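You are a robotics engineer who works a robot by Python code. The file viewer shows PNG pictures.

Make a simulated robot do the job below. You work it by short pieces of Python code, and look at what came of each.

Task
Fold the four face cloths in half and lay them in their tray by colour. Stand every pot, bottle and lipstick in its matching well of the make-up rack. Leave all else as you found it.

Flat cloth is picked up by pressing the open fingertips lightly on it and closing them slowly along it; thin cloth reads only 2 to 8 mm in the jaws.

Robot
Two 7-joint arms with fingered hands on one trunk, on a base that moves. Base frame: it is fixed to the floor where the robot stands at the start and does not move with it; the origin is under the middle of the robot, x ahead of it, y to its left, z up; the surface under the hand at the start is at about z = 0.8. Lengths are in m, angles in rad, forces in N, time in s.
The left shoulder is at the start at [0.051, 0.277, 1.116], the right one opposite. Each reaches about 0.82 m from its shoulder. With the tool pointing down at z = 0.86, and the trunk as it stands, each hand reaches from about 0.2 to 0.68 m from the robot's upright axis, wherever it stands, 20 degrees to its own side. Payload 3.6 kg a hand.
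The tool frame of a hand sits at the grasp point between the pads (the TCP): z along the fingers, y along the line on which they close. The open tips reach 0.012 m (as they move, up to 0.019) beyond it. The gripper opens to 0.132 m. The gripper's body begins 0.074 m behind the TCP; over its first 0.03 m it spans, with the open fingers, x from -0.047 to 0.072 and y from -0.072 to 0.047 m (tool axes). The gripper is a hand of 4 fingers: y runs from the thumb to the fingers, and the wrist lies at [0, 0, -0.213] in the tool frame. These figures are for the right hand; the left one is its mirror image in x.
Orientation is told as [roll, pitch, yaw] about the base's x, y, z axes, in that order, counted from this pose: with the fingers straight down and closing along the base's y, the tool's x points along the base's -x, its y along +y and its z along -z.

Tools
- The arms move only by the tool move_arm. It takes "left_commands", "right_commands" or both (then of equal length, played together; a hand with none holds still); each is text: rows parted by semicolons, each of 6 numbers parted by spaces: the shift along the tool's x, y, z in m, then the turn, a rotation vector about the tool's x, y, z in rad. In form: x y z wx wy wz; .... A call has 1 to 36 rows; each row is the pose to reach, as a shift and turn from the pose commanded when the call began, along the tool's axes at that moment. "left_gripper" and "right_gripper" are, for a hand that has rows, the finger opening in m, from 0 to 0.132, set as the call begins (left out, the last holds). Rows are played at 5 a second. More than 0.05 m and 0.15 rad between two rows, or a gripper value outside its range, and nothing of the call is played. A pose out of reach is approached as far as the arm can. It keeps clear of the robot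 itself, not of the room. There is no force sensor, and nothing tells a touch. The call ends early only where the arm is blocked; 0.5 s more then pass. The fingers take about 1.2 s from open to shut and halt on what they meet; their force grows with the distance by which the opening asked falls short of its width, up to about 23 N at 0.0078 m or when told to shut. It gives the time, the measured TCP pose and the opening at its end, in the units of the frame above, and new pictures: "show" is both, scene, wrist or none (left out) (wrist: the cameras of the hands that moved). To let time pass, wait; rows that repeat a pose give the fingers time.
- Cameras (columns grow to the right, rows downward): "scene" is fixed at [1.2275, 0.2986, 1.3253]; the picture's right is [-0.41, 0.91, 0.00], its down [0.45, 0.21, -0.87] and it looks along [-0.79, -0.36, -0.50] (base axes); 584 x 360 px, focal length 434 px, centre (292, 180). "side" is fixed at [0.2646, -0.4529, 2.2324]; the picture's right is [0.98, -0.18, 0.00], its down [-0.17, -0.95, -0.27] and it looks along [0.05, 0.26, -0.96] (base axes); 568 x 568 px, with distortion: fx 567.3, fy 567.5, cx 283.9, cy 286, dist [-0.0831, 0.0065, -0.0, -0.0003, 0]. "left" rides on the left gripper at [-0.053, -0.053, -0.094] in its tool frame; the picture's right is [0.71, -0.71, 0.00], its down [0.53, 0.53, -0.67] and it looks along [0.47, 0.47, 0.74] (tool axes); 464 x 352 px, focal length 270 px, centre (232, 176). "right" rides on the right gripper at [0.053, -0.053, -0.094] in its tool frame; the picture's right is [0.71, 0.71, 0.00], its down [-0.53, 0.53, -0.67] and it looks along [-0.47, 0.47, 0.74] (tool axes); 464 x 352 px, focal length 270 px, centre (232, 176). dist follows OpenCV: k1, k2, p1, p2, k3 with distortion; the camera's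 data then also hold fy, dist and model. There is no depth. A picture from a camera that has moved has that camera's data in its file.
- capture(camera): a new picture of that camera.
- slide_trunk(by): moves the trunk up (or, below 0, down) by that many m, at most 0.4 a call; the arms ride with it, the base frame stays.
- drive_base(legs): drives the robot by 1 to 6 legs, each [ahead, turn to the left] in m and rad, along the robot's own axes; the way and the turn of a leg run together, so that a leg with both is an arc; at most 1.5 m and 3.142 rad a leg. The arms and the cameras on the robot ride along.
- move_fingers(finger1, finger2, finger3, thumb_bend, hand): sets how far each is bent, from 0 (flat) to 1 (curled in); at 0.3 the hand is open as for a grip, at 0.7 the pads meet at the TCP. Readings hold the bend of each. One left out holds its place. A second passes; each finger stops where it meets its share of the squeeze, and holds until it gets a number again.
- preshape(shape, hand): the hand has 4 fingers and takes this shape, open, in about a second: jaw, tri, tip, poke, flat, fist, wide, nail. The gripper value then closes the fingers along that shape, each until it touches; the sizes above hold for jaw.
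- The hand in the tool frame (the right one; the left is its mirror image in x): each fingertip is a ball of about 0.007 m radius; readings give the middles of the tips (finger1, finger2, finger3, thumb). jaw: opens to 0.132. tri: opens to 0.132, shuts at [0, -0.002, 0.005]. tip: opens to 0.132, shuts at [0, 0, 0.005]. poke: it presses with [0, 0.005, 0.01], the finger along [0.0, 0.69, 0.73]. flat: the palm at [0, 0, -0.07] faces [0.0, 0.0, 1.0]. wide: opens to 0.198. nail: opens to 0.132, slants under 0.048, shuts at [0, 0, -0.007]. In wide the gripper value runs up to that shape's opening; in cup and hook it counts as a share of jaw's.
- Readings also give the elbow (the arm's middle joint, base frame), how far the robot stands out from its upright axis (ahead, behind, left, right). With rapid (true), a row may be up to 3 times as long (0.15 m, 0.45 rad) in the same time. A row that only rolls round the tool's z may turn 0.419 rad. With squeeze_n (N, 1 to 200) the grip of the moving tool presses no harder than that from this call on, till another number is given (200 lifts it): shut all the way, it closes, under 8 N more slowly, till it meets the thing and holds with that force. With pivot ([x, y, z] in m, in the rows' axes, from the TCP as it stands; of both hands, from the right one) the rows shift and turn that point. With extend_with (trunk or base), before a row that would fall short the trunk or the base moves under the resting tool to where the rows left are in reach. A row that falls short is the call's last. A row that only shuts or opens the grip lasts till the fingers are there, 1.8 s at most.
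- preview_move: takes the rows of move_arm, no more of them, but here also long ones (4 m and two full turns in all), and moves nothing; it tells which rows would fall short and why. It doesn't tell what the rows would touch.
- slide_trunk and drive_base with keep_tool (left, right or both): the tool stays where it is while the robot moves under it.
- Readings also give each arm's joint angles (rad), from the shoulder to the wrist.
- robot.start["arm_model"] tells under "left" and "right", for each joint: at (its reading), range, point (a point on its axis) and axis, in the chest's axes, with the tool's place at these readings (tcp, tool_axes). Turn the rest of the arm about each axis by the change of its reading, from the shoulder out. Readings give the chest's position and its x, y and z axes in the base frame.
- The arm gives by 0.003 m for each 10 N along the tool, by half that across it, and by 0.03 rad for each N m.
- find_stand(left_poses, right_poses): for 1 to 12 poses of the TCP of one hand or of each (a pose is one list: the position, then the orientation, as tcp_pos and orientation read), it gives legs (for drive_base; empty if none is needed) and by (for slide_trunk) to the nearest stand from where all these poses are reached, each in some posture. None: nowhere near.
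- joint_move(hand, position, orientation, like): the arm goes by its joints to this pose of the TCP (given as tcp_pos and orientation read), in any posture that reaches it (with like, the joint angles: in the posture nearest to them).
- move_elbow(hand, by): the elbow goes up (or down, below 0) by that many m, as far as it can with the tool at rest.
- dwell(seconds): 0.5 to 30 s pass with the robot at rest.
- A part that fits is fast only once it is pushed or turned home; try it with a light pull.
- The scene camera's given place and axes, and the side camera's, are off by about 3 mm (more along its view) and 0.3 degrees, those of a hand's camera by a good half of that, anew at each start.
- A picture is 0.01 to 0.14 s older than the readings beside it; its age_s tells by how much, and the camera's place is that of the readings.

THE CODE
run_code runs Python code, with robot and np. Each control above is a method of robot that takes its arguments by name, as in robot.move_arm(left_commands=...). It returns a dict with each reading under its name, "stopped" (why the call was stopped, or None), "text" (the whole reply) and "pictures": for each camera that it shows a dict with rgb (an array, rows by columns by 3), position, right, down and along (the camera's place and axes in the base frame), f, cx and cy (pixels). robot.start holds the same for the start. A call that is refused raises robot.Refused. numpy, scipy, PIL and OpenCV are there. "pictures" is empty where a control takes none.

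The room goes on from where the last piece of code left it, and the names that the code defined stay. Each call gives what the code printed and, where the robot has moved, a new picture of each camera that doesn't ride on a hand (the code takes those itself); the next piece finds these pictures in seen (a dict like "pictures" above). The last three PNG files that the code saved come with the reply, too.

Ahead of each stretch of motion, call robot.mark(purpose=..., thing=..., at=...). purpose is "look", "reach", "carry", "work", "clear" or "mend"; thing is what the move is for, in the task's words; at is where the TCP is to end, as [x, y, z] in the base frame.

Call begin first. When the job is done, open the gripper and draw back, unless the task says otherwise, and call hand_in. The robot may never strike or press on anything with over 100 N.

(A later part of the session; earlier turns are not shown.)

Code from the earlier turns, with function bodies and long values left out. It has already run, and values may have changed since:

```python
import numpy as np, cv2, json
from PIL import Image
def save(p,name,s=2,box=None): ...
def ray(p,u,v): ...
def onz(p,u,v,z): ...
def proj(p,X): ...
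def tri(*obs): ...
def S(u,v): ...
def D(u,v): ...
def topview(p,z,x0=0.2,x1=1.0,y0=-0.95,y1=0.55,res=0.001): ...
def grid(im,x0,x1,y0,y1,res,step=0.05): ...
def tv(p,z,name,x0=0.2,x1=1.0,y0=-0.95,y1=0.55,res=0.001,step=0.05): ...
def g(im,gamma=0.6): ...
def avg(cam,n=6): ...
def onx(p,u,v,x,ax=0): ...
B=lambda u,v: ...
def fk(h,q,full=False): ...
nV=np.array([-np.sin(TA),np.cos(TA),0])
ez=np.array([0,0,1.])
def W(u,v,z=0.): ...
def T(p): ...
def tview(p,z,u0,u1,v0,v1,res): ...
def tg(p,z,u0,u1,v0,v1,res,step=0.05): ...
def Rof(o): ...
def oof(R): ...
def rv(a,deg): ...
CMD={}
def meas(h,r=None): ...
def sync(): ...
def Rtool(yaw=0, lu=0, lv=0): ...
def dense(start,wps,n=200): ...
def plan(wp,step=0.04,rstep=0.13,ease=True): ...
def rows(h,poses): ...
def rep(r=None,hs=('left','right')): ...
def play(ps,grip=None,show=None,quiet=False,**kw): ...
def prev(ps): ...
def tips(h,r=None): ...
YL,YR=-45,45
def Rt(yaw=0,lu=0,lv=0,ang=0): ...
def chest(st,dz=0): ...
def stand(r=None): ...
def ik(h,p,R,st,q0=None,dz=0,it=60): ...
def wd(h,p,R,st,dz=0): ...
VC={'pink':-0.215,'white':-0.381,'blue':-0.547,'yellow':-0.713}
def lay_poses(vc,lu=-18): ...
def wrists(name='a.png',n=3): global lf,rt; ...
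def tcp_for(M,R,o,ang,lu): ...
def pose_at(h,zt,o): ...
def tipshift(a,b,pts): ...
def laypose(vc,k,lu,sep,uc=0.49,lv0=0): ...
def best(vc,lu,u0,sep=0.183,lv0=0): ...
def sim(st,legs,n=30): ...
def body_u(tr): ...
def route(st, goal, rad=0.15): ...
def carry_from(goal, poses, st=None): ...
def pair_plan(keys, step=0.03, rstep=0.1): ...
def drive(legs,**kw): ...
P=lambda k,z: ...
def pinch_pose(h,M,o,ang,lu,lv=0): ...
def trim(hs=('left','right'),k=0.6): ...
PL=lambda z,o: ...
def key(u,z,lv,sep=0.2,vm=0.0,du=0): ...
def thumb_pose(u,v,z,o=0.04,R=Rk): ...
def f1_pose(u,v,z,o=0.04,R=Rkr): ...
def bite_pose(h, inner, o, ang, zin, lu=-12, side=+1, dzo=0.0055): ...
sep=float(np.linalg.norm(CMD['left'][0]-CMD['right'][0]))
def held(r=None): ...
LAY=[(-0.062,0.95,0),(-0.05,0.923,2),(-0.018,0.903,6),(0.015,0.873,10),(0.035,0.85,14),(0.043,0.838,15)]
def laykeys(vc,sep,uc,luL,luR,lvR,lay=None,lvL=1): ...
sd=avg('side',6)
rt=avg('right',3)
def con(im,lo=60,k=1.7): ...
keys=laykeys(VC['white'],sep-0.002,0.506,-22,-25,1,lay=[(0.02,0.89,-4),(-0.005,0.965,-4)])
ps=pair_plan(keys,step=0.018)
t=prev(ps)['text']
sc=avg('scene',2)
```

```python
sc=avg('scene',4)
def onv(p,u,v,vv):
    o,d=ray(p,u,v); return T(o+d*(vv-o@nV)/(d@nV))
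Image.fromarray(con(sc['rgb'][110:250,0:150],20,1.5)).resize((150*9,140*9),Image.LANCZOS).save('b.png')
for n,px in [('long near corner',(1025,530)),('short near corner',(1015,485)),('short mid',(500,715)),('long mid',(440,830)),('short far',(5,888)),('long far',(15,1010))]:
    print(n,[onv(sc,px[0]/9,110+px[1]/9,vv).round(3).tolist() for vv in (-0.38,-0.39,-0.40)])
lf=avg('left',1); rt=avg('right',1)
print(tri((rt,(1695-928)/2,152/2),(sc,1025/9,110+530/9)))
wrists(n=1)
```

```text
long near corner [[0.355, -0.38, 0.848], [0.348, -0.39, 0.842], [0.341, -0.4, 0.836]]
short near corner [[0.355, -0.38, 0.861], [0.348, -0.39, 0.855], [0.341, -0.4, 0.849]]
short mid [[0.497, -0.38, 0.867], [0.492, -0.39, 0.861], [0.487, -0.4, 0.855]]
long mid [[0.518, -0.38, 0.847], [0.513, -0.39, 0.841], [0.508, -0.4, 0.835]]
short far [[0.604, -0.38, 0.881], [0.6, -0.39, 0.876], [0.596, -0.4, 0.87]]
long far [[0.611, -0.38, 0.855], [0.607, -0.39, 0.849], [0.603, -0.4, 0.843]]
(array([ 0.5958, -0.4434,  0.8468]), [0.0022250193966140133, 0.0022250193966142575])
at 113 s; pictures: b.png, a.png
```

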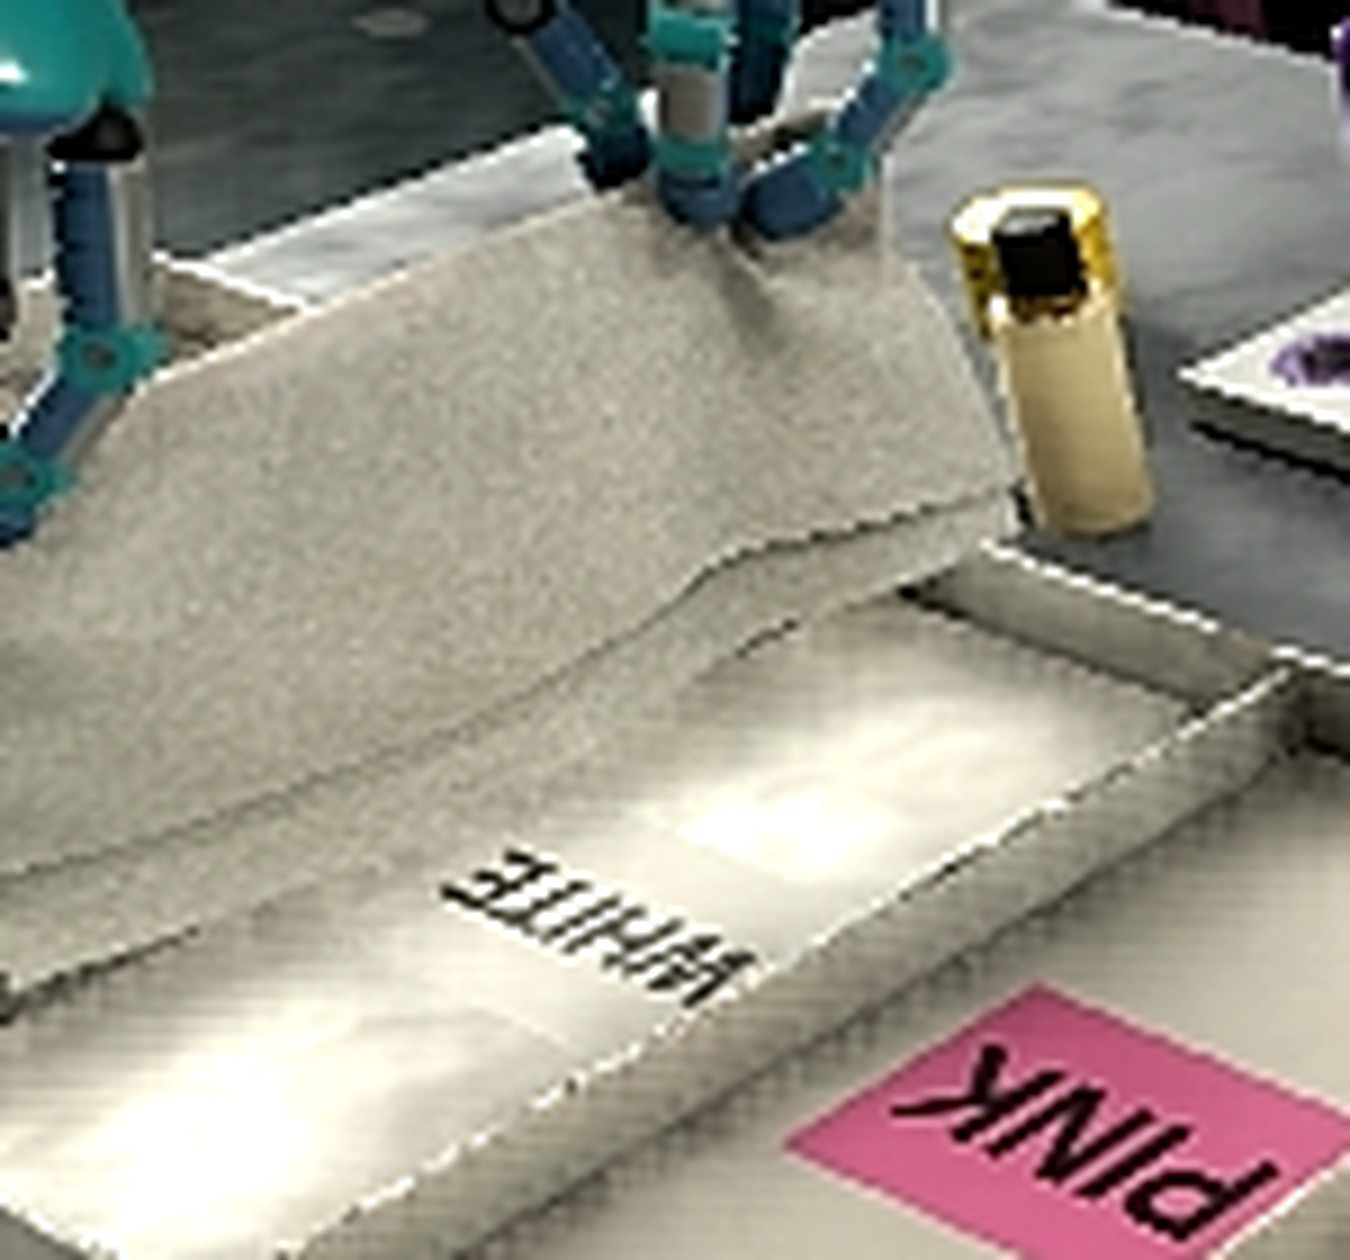

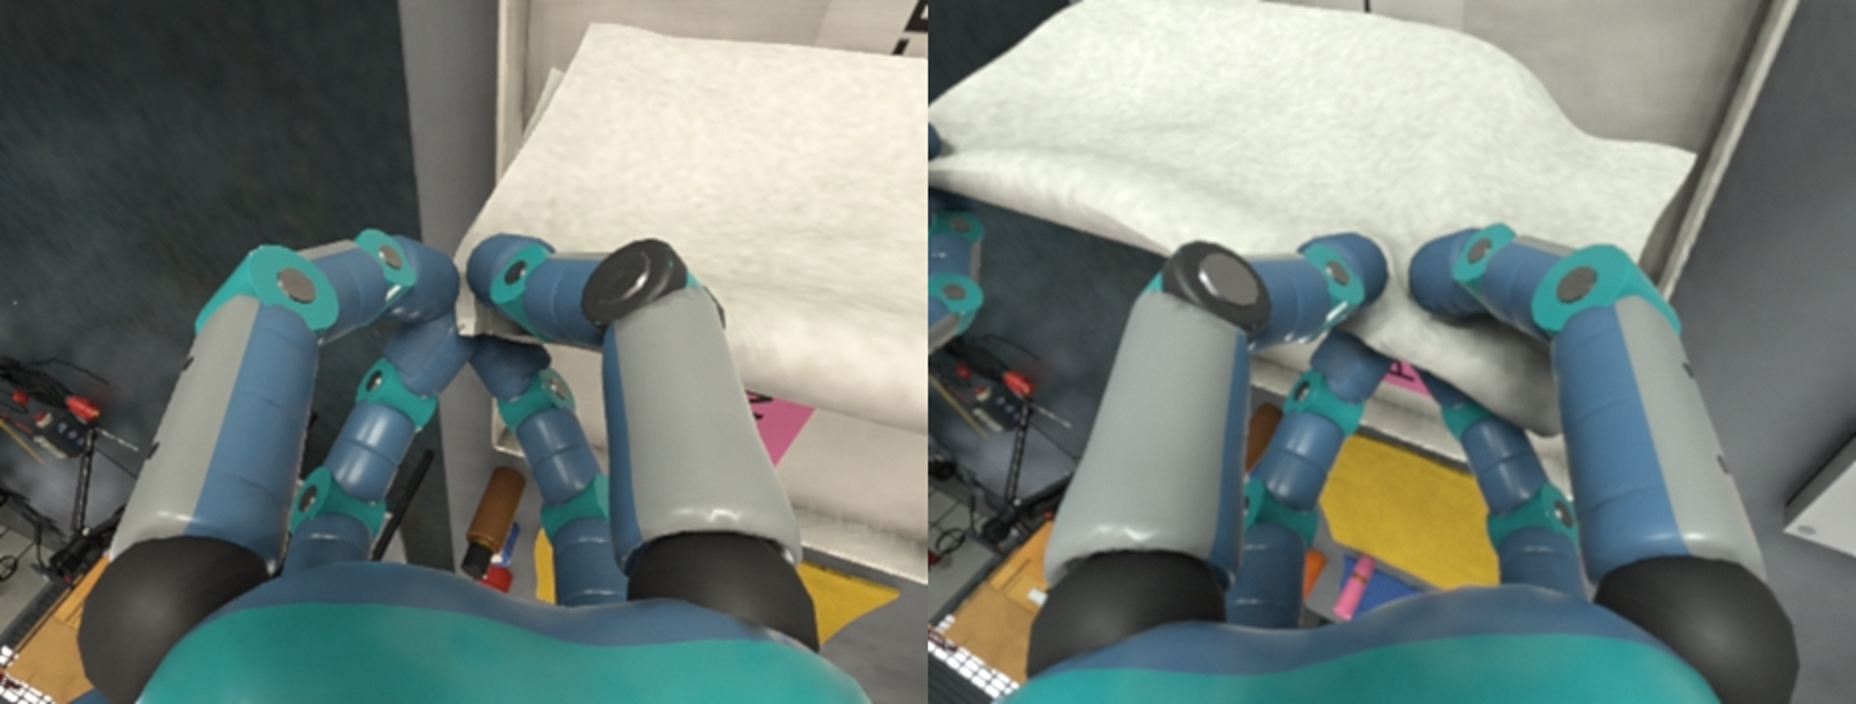

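```python
COMB=[(-0.07,0.968,6),(-0.103,0.942,10),(-0.072,0.922,10),(-0.045,0.90,10),(-0.01,0.875,11),(0.018,0.855,13),(0.038,0.841,15),(0.047,0.836,15)]
def combkeys(vc,sep,uc,luL,luR,lvR):
    return [{'left':(W(uc+sep/2,vc+dv,z),Rt(YL,luL,lv)),'right':(W(uc-sep/2,vc+dv,z),Rt(YR,luR,lvR))} for dv,z,lv in COMB]
robot.mark(purpose='carry',thing='white face cloth',at=W(0.605,VC['white']+0.047,0.836).tolist())
for lvR in (-6,-8,-11):
    ps=pair_plan(combkeys(VC['white'],sep-0.002,0.513,-25,-25,lvR),step=0.018)
    t=robot.preview_move(**{h+'_commands':rows(h,p) for h,p in ps.items()})['text']; print(lvR,len(ps['left']),t[:130])
    if t.startswith('every'): break
assert t.startswith('every')
r=play(ps)
wrists(n=1)
sc=avg('scene',3); sd=avg('side',3)
Image.fromarray(con(tg(sd,0.81,0.30,0.68,-0.50,-0.26,0.0004,0.02))).save('c.png')
Image.fromarray(con(sc['rgb'][165:260,0:150],20,1.5)).resize((150*11,95*11),Image.LANCZOS).save('b.png')
```

```text
-6 18 right hand would fall short: row 18 (row 18: the arm would meet the robot's body; short by 0.011 m and 0.0 rad; the last pose is i
-8 18 right hand would fall short: row 18 (row 18: the arm would meet the robot's body; short by 0.004 m and 0.0 rad; the last pose is i
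-11 18 every row is in reach
left fingertips at the last pose, as now bent (base frame): [[0.856, -0.427, 0.838], [0.852, -0.418, 0.836],
left uvz [ 0.606  -0.3358  0.8364] err mm [ 0.0392 -1.7602  0.4   ] rot 0.005 open 0.0141 q [ 1.32  0.94 -1.35  1.38 -1.96  0.99 -0.95] elb [ 0.39 -0.03  1.09]
right uvz [ 0.4204 -0.3337  0.8357] err mm [ 0.404   0.3139 -0.3   ] rot 0.005 open 0.015 q [ 1.46 -0.08 -1.19  1.03  1.04 -1.15 -1.4 ] elb [ 0.12 -0.57  1.04]
t 117.6 stopped None
at 118 s; pictures: scene, side, a.png, c.png, b.png
```

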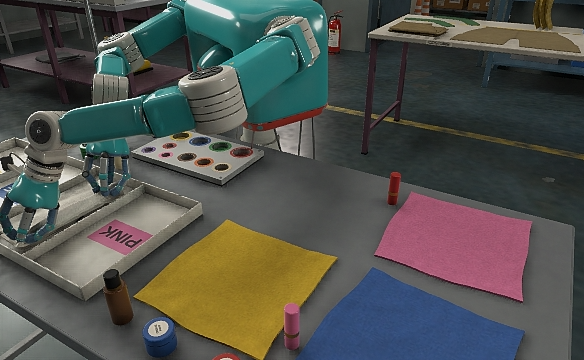

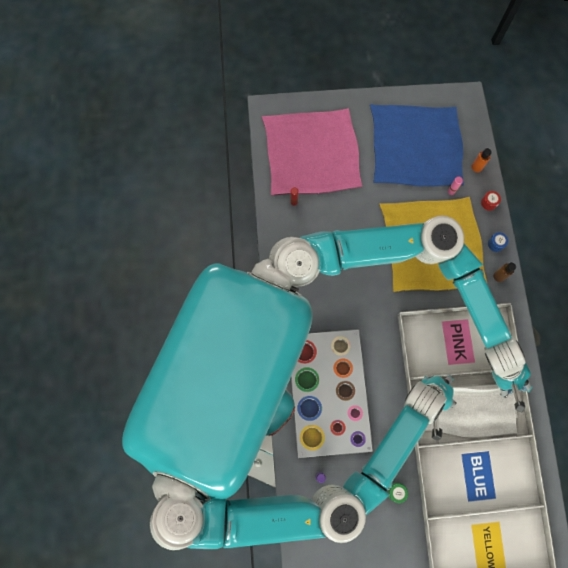

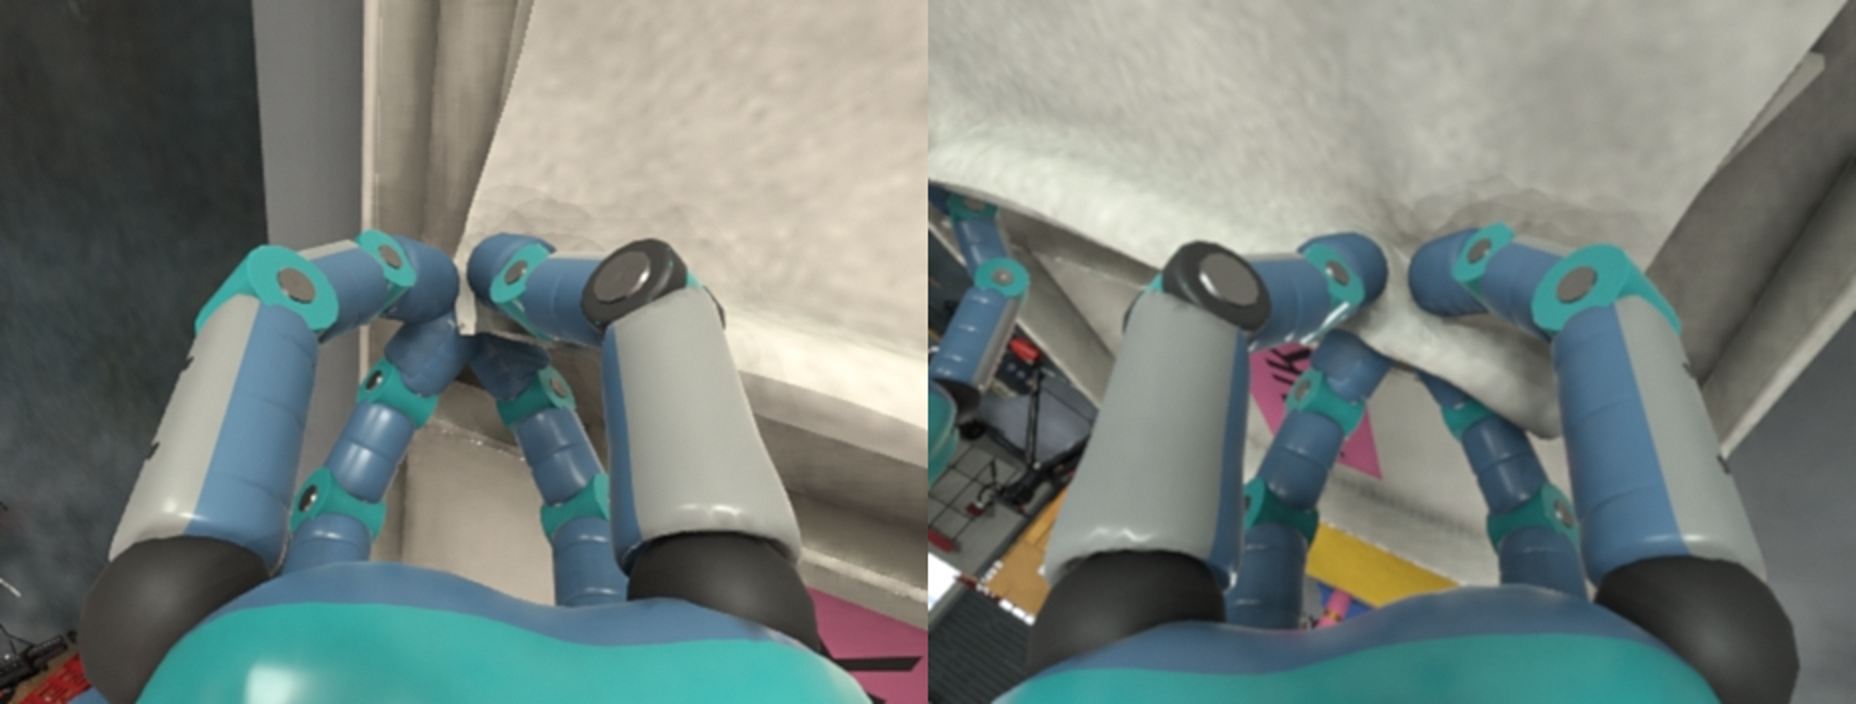

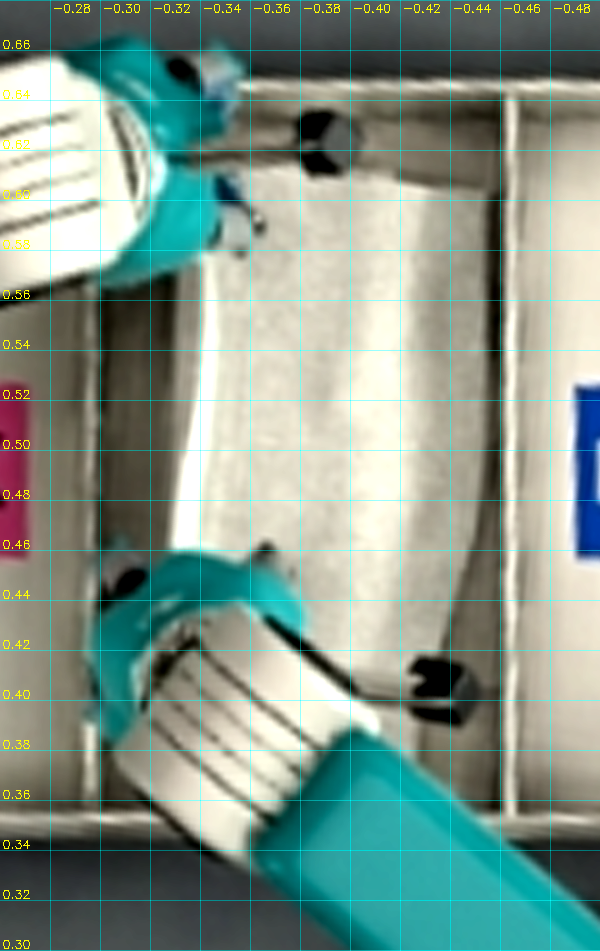

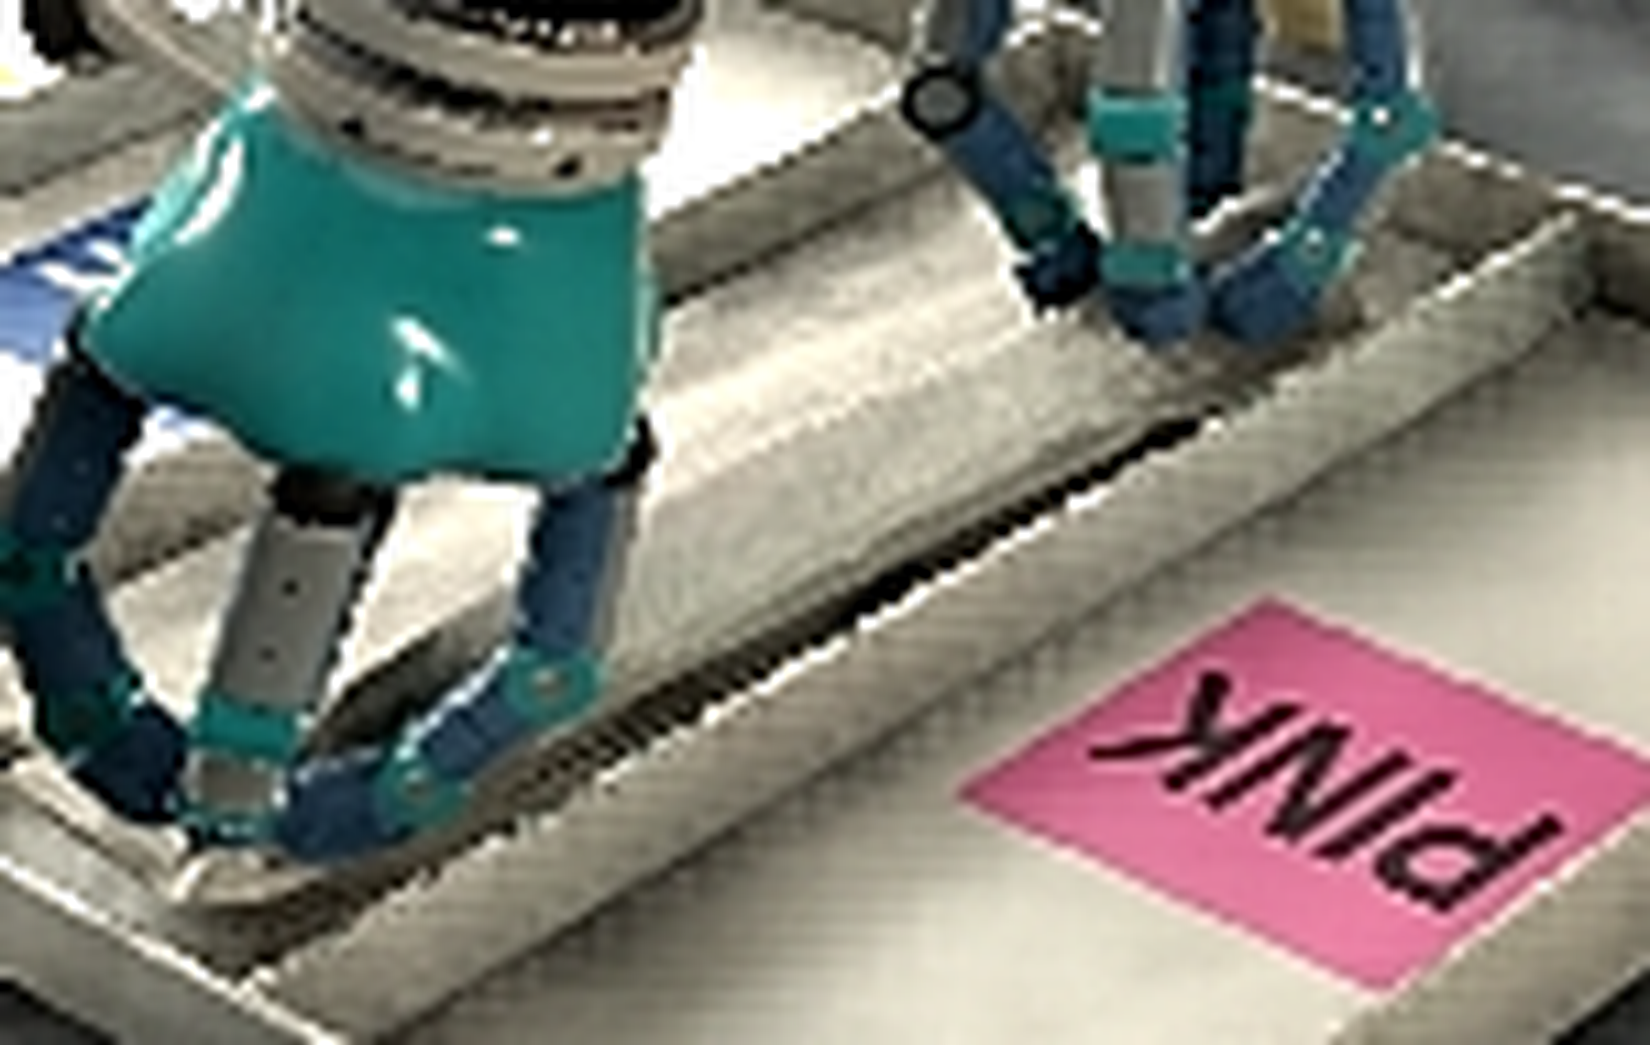

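```python
print('bottom near corner',T(onz(rt,(1825-928)/2,62/2,0.808)),'top edge',T(onz(rt,(1845-928)/2,2/2,0.815)))
print('tray wall',T(onz(rt,(1722-928)/2,455/2,0.832)))
lf=avg('left',3); rt=avg('right',3)
Image.fromarray(np.concatenate([con(tg(p,0.808,0.32,0.66,-0.48,-0.28,0.0003,0.02),40,1.4) for p in (lf,rt)],1)).save('a.png')
```

```text
bottom near corner [ 0.3606 -0.3841  0.808 ] top edge [ 0.3632 -0.3939  0.815 ]
tray wall [ 0.3477 -0.317   0.832 ]
at 118 s; pictures: a.png
```

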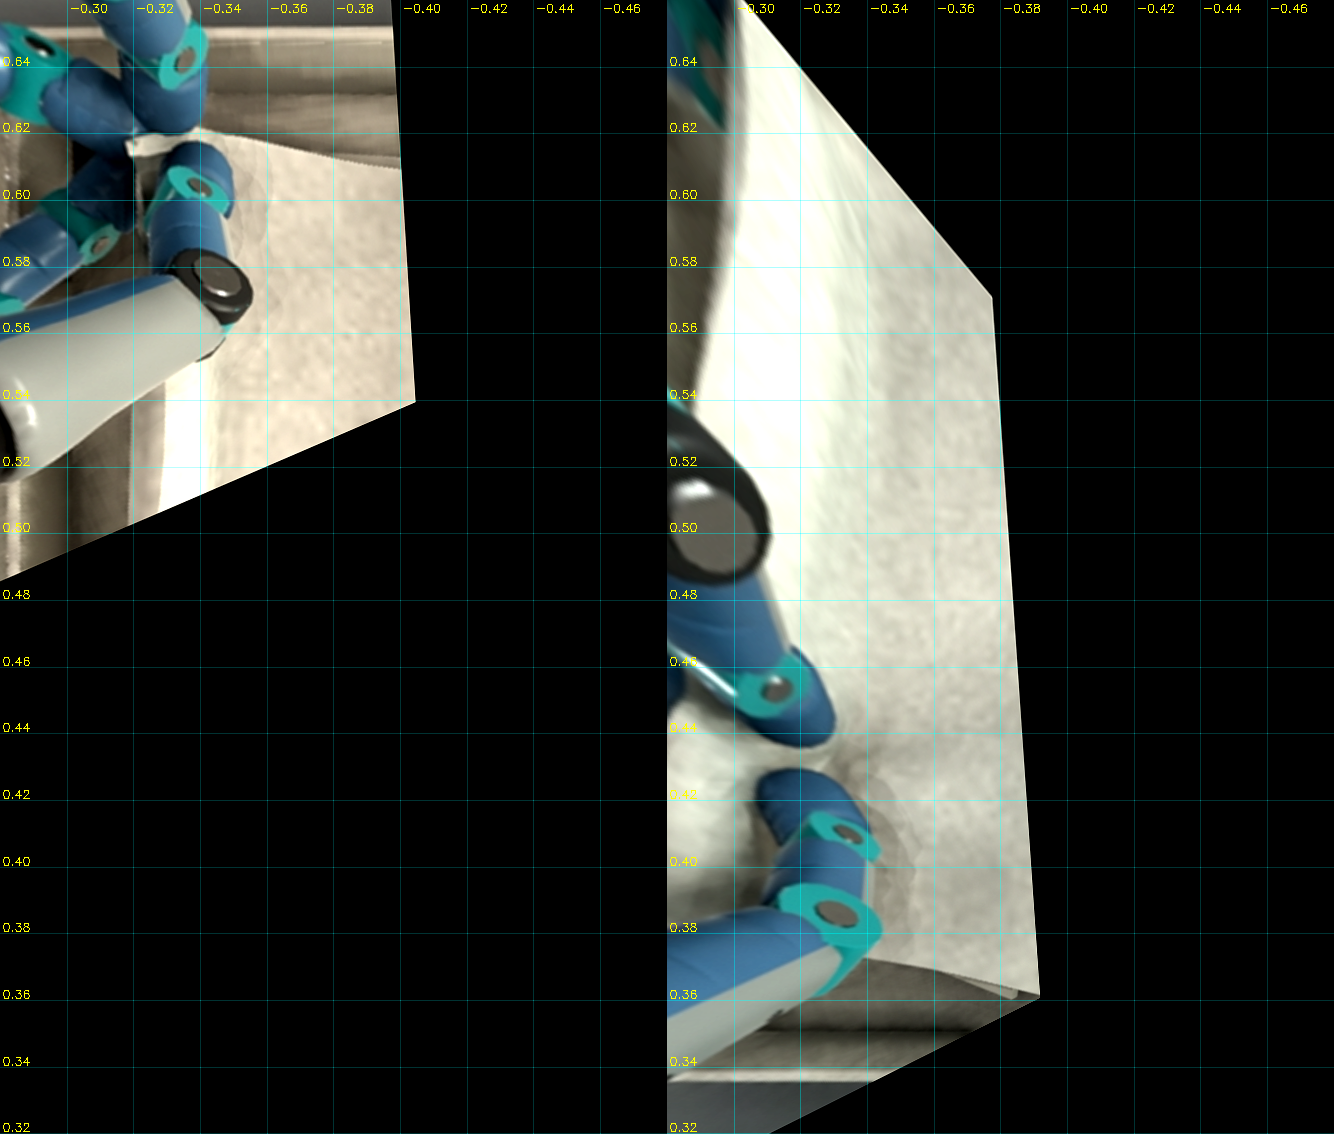

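```python
robot.mark(purpose='mend',thing='white face cloth',at=W(0.605,VC['white']-0.046,0.836).tolist())
vc=VC['white']; s2=sep-0.002; uc=0.513
def kk(dv,z,lvL,lvR): return {'left':(W(uc+s2/2,vc+dv,z),Rt(YL,-25,lvL)),'right':(W(uc-s2/2,vc+dv,z),Rt(YR,-25,lvR))}
k1=[kk(0.04,0.90,8,-16),kk(0.06,0.968,2,-24),kk(0.112,0.966,0,-33)]
k2=[kk(0.108,0.94,0,-32),kk(0.072,0.922,-2,-26),kk(0.045,0.90,-3,-21),kk(0.01,0.875,-4,-17),kk(-0.018,0.855,-5,-14),kk(-0.038,0.841,-5,-12),kk(-0.046,0.836,-5,-12)]
ps=pair_plan(k1+k2,step=0.02); print(len(ps['left'])); t=prev(ps)['text']; assert t.startswith('every')
r=play(pair_plan(k1,step=0.02)); assert held()
r=play(pair_plan(k2,step=0.018))
wrists(n=2)
sc=avg('scene',3); sd=avg('side',3)
Image.fromarray(con(tg(sd,0.81,0.30,0.68,-0.50,-0.26,0.0004,0.02))).save('c.png')
Image.fromarray(con(sc['rgb'][165:260,0:150],20,1.5)).resize((150*11,95*11),Image.LANCZOS).save('b.png')
```

```text
22
every row is in reach
left fingertips at the last pose, as now bent (base frame): [[0.846, -0.52, 0.835], [0.843, -0.511, 0.838], [0.835, -0.504, 0.831], [0.834, -0.52, 0.827]]
right fingertips at the last pose, as now bent (base frame): [[0.648, -0.5, 0.829], [0.649, -0.483, 0.832], [0.663, -0.488, 0.839], [0.665, -0.504, 0.835]]
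left uvz [ 0.6061 -0.2688  0.9663] err mm [0.0914 0.1759 0.3   ] rot 0.006 open 0.0141 q [ 1.55  1.09 -1.34  1.47 -1.82  1.39 -1.12] elb [ 0.38 -0.01  1.16]
right uvz [ 0.4205 -0.2688  0.9668] err mm [0.4558 0.2401 0.8   ] rot 0.004 open 0.0149 q [ 1.55 -0.06 -0.94  1.09  1.23 -1.11 -1.35] elb [ 0.13 -0.57  1.07]
t 120.3 stopped None
left uvz [ 0.606  -0.4276  0.8367] err mm [-0.0375 -0.622   0.7   ] rot 0.006 open 0.0141 q [ 1.51  0.39 -1.44  0.7  -1.93  1.28 -1.19] elb [ 0.36 -0.21  1.08]
right uvz [ 0.42   -0.4264  0.8375] err mm [0.0087 0.6164 1.5   ] rot 0.002 open 0.0146 q [ 1.39  0.17 -1.18  1.21  1.11 -1.14 -1.5 ] elb [ 0.11 -0.65  1.03]
t 123.5 stopped None
at 124 s; pictures: scene, side, a.png, c.png, b.png
```

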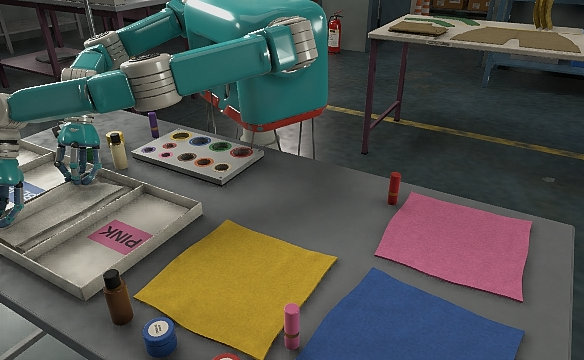

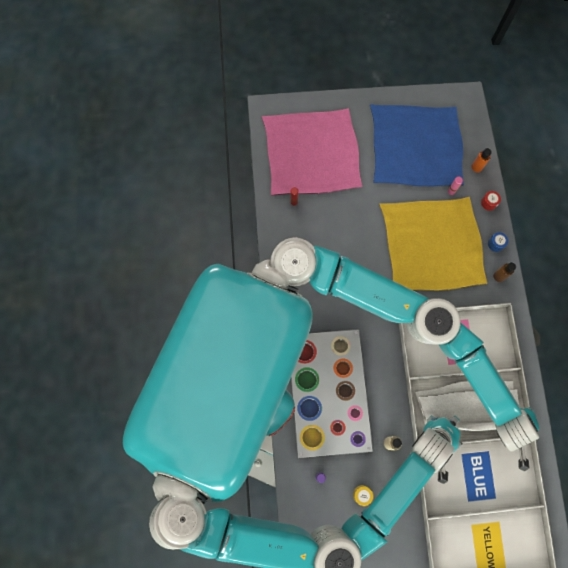

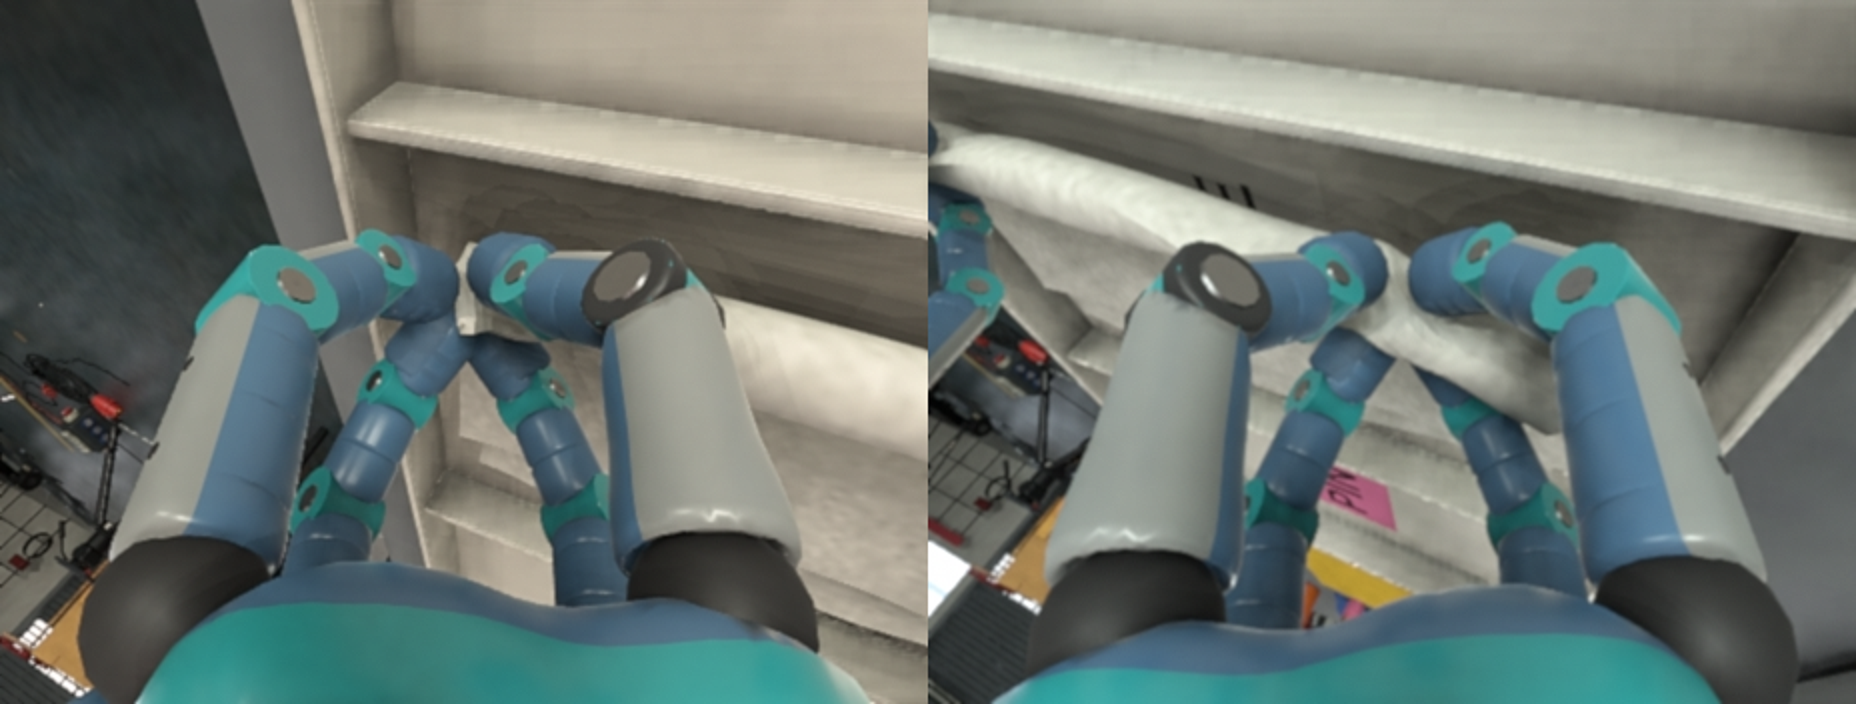

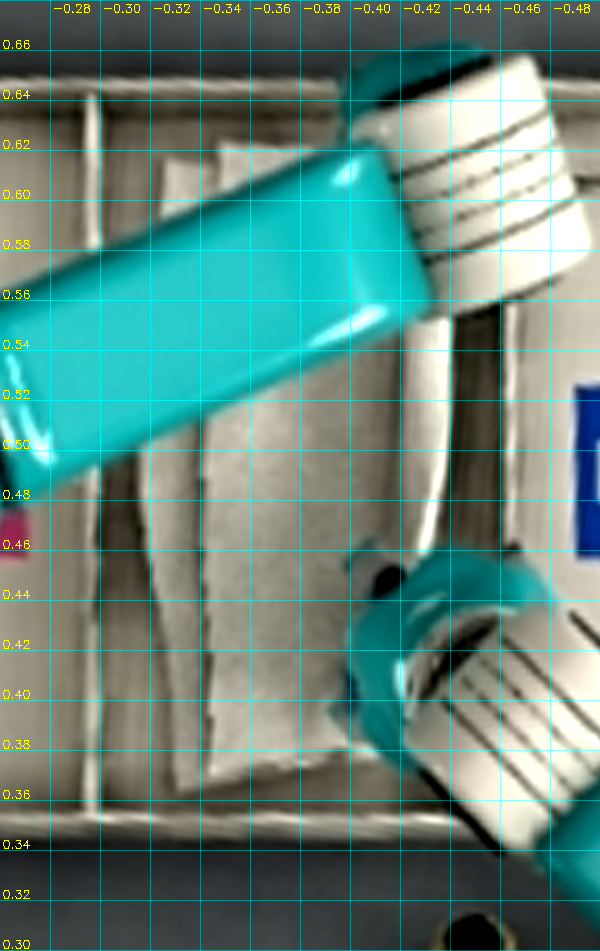

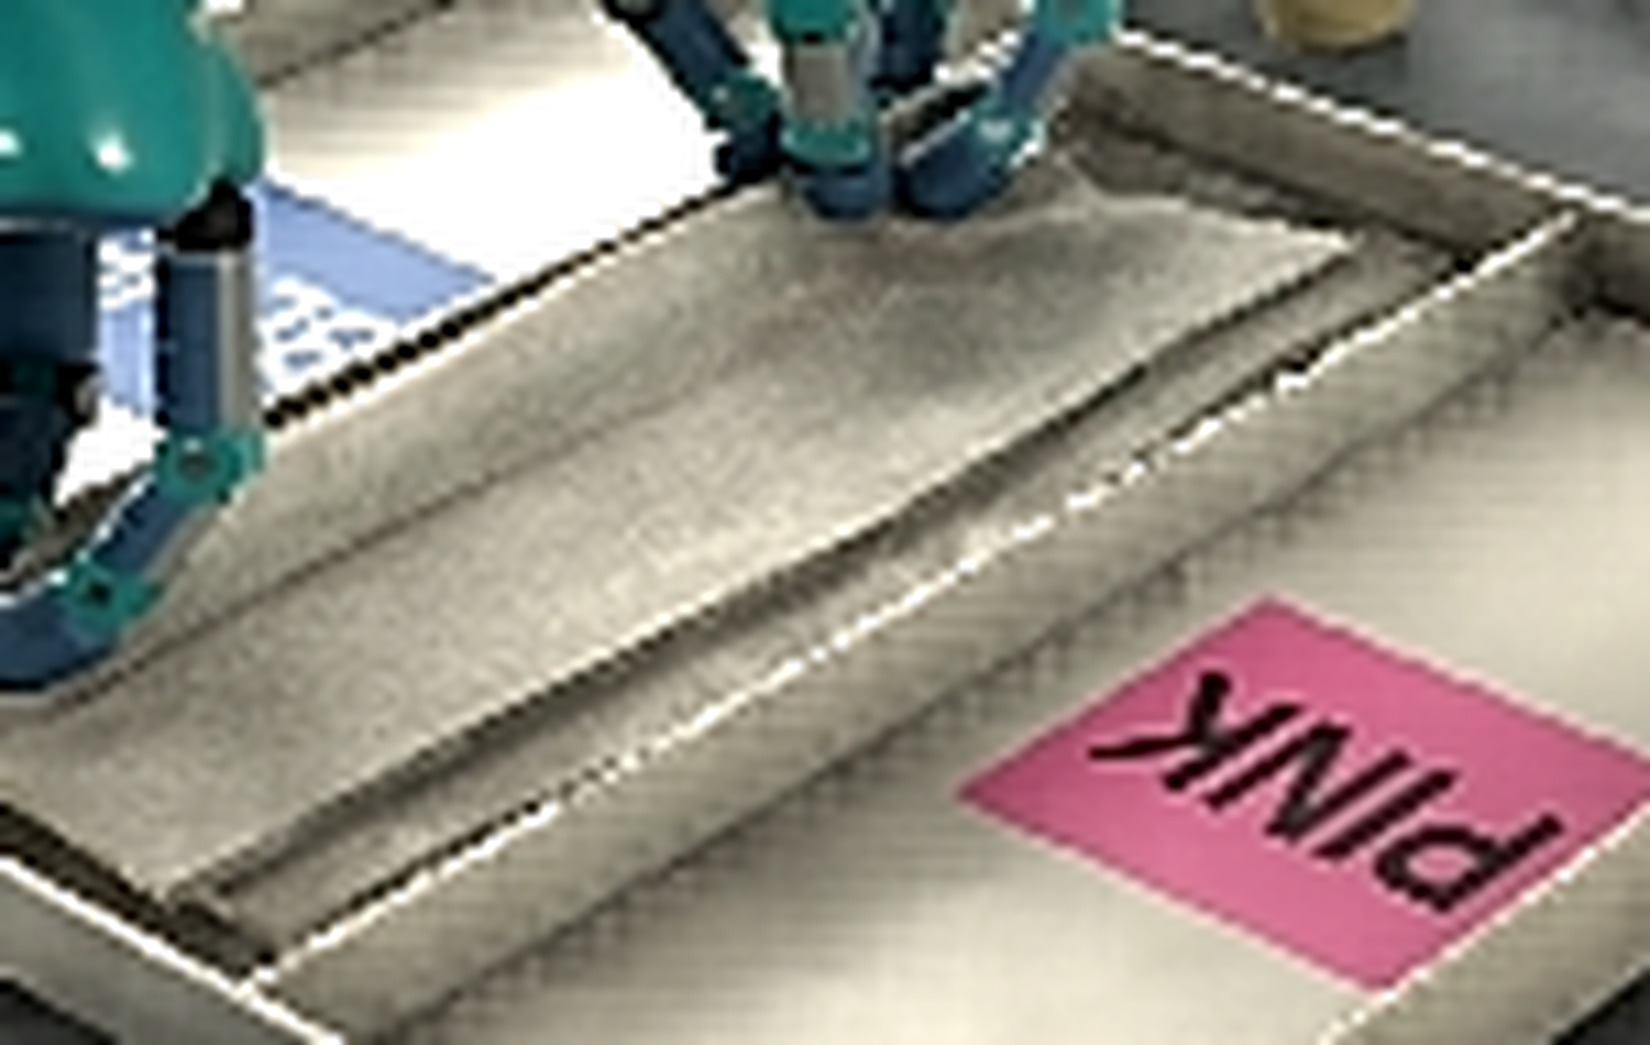

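```python
r=play(pair_plan([kk(-0.038,0.828,-5,-10)],step=0.008),quiet=True)
robot.mark(purpose='clear',thing='white face cloth',at=W(0.56,-0.36,0.98).tolist())
r=play({h:[CMD[h]]*2 for h in ('left','right')},grip={'left':0.034,'right':0.034},quiet=True)
wp={'left':[(CMD['left'][0]+ez*0.045-nV*0.004,CMD['left'][1]),(W(0.52,-0.25,0.98),Rt(YL,-20,0))],'right':[(CMD['right'][0]+ez*0.045-nV*0.004,CMD['right'][1]),(W(0.36,-0.47,0.99),Rt(YR,-22,-5))]}
ps=plan(wp,step=0.035); t=prev(ps)['text']; assert t.startswith('every')
r=play(ps)
wrists(n=2)
sc=avg('scene',3); sd=avg('side',3)
Image.fromarray(con(tg(sd,0.81,0.30,0.68,-0.50,-0.26,0.0004,0.02))).save('c.png')
Image.fromarray(con(sc['rgb'][165:260,0:150],20,1.5)).resize((150*11,95*11),Image.LANCZOS).save('b.png')
```

```text
every row is in reach
left fingertips at the last pose, as now bent (base frame): [[0.781, -0.339, 0.981], [0.783, -0.32, 0.981], [0.764, -0.317, 0.974], [0.76, -0.34, 0.973]]
right fingertips at the last pose, as now bent (base frame): [[0.575, -0.545, 0.979], [0.578, -0.511, 0.981], [0.61, -0.516, 0.994], [0.606, -0.549, 0.991]]
left uvz [ 0.5193 -0.2489  0.9794] err mm [-0.7177  1.0529 -0.6   ] rot 0.006 open 0.0347 q [ 1.55  1.23 -1.28  1.81 -1.71  1.52 -0.95] elb [0.37 0.03 1.18]
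right uvz [ 0.3599 -0.4719  0.9912] err mm [-0.0644 -1.8756  1.2   ] rot 0.007 open 0.0342 q [ 1.61  0.4  -1.04  1.54  1.31 -1.5  -1.4 ] elb [ 0.09 -0.7   1.12]
t 128.6 stopped None
at 129 s; pictures: scene, side, a.png, c.png, b.png
```

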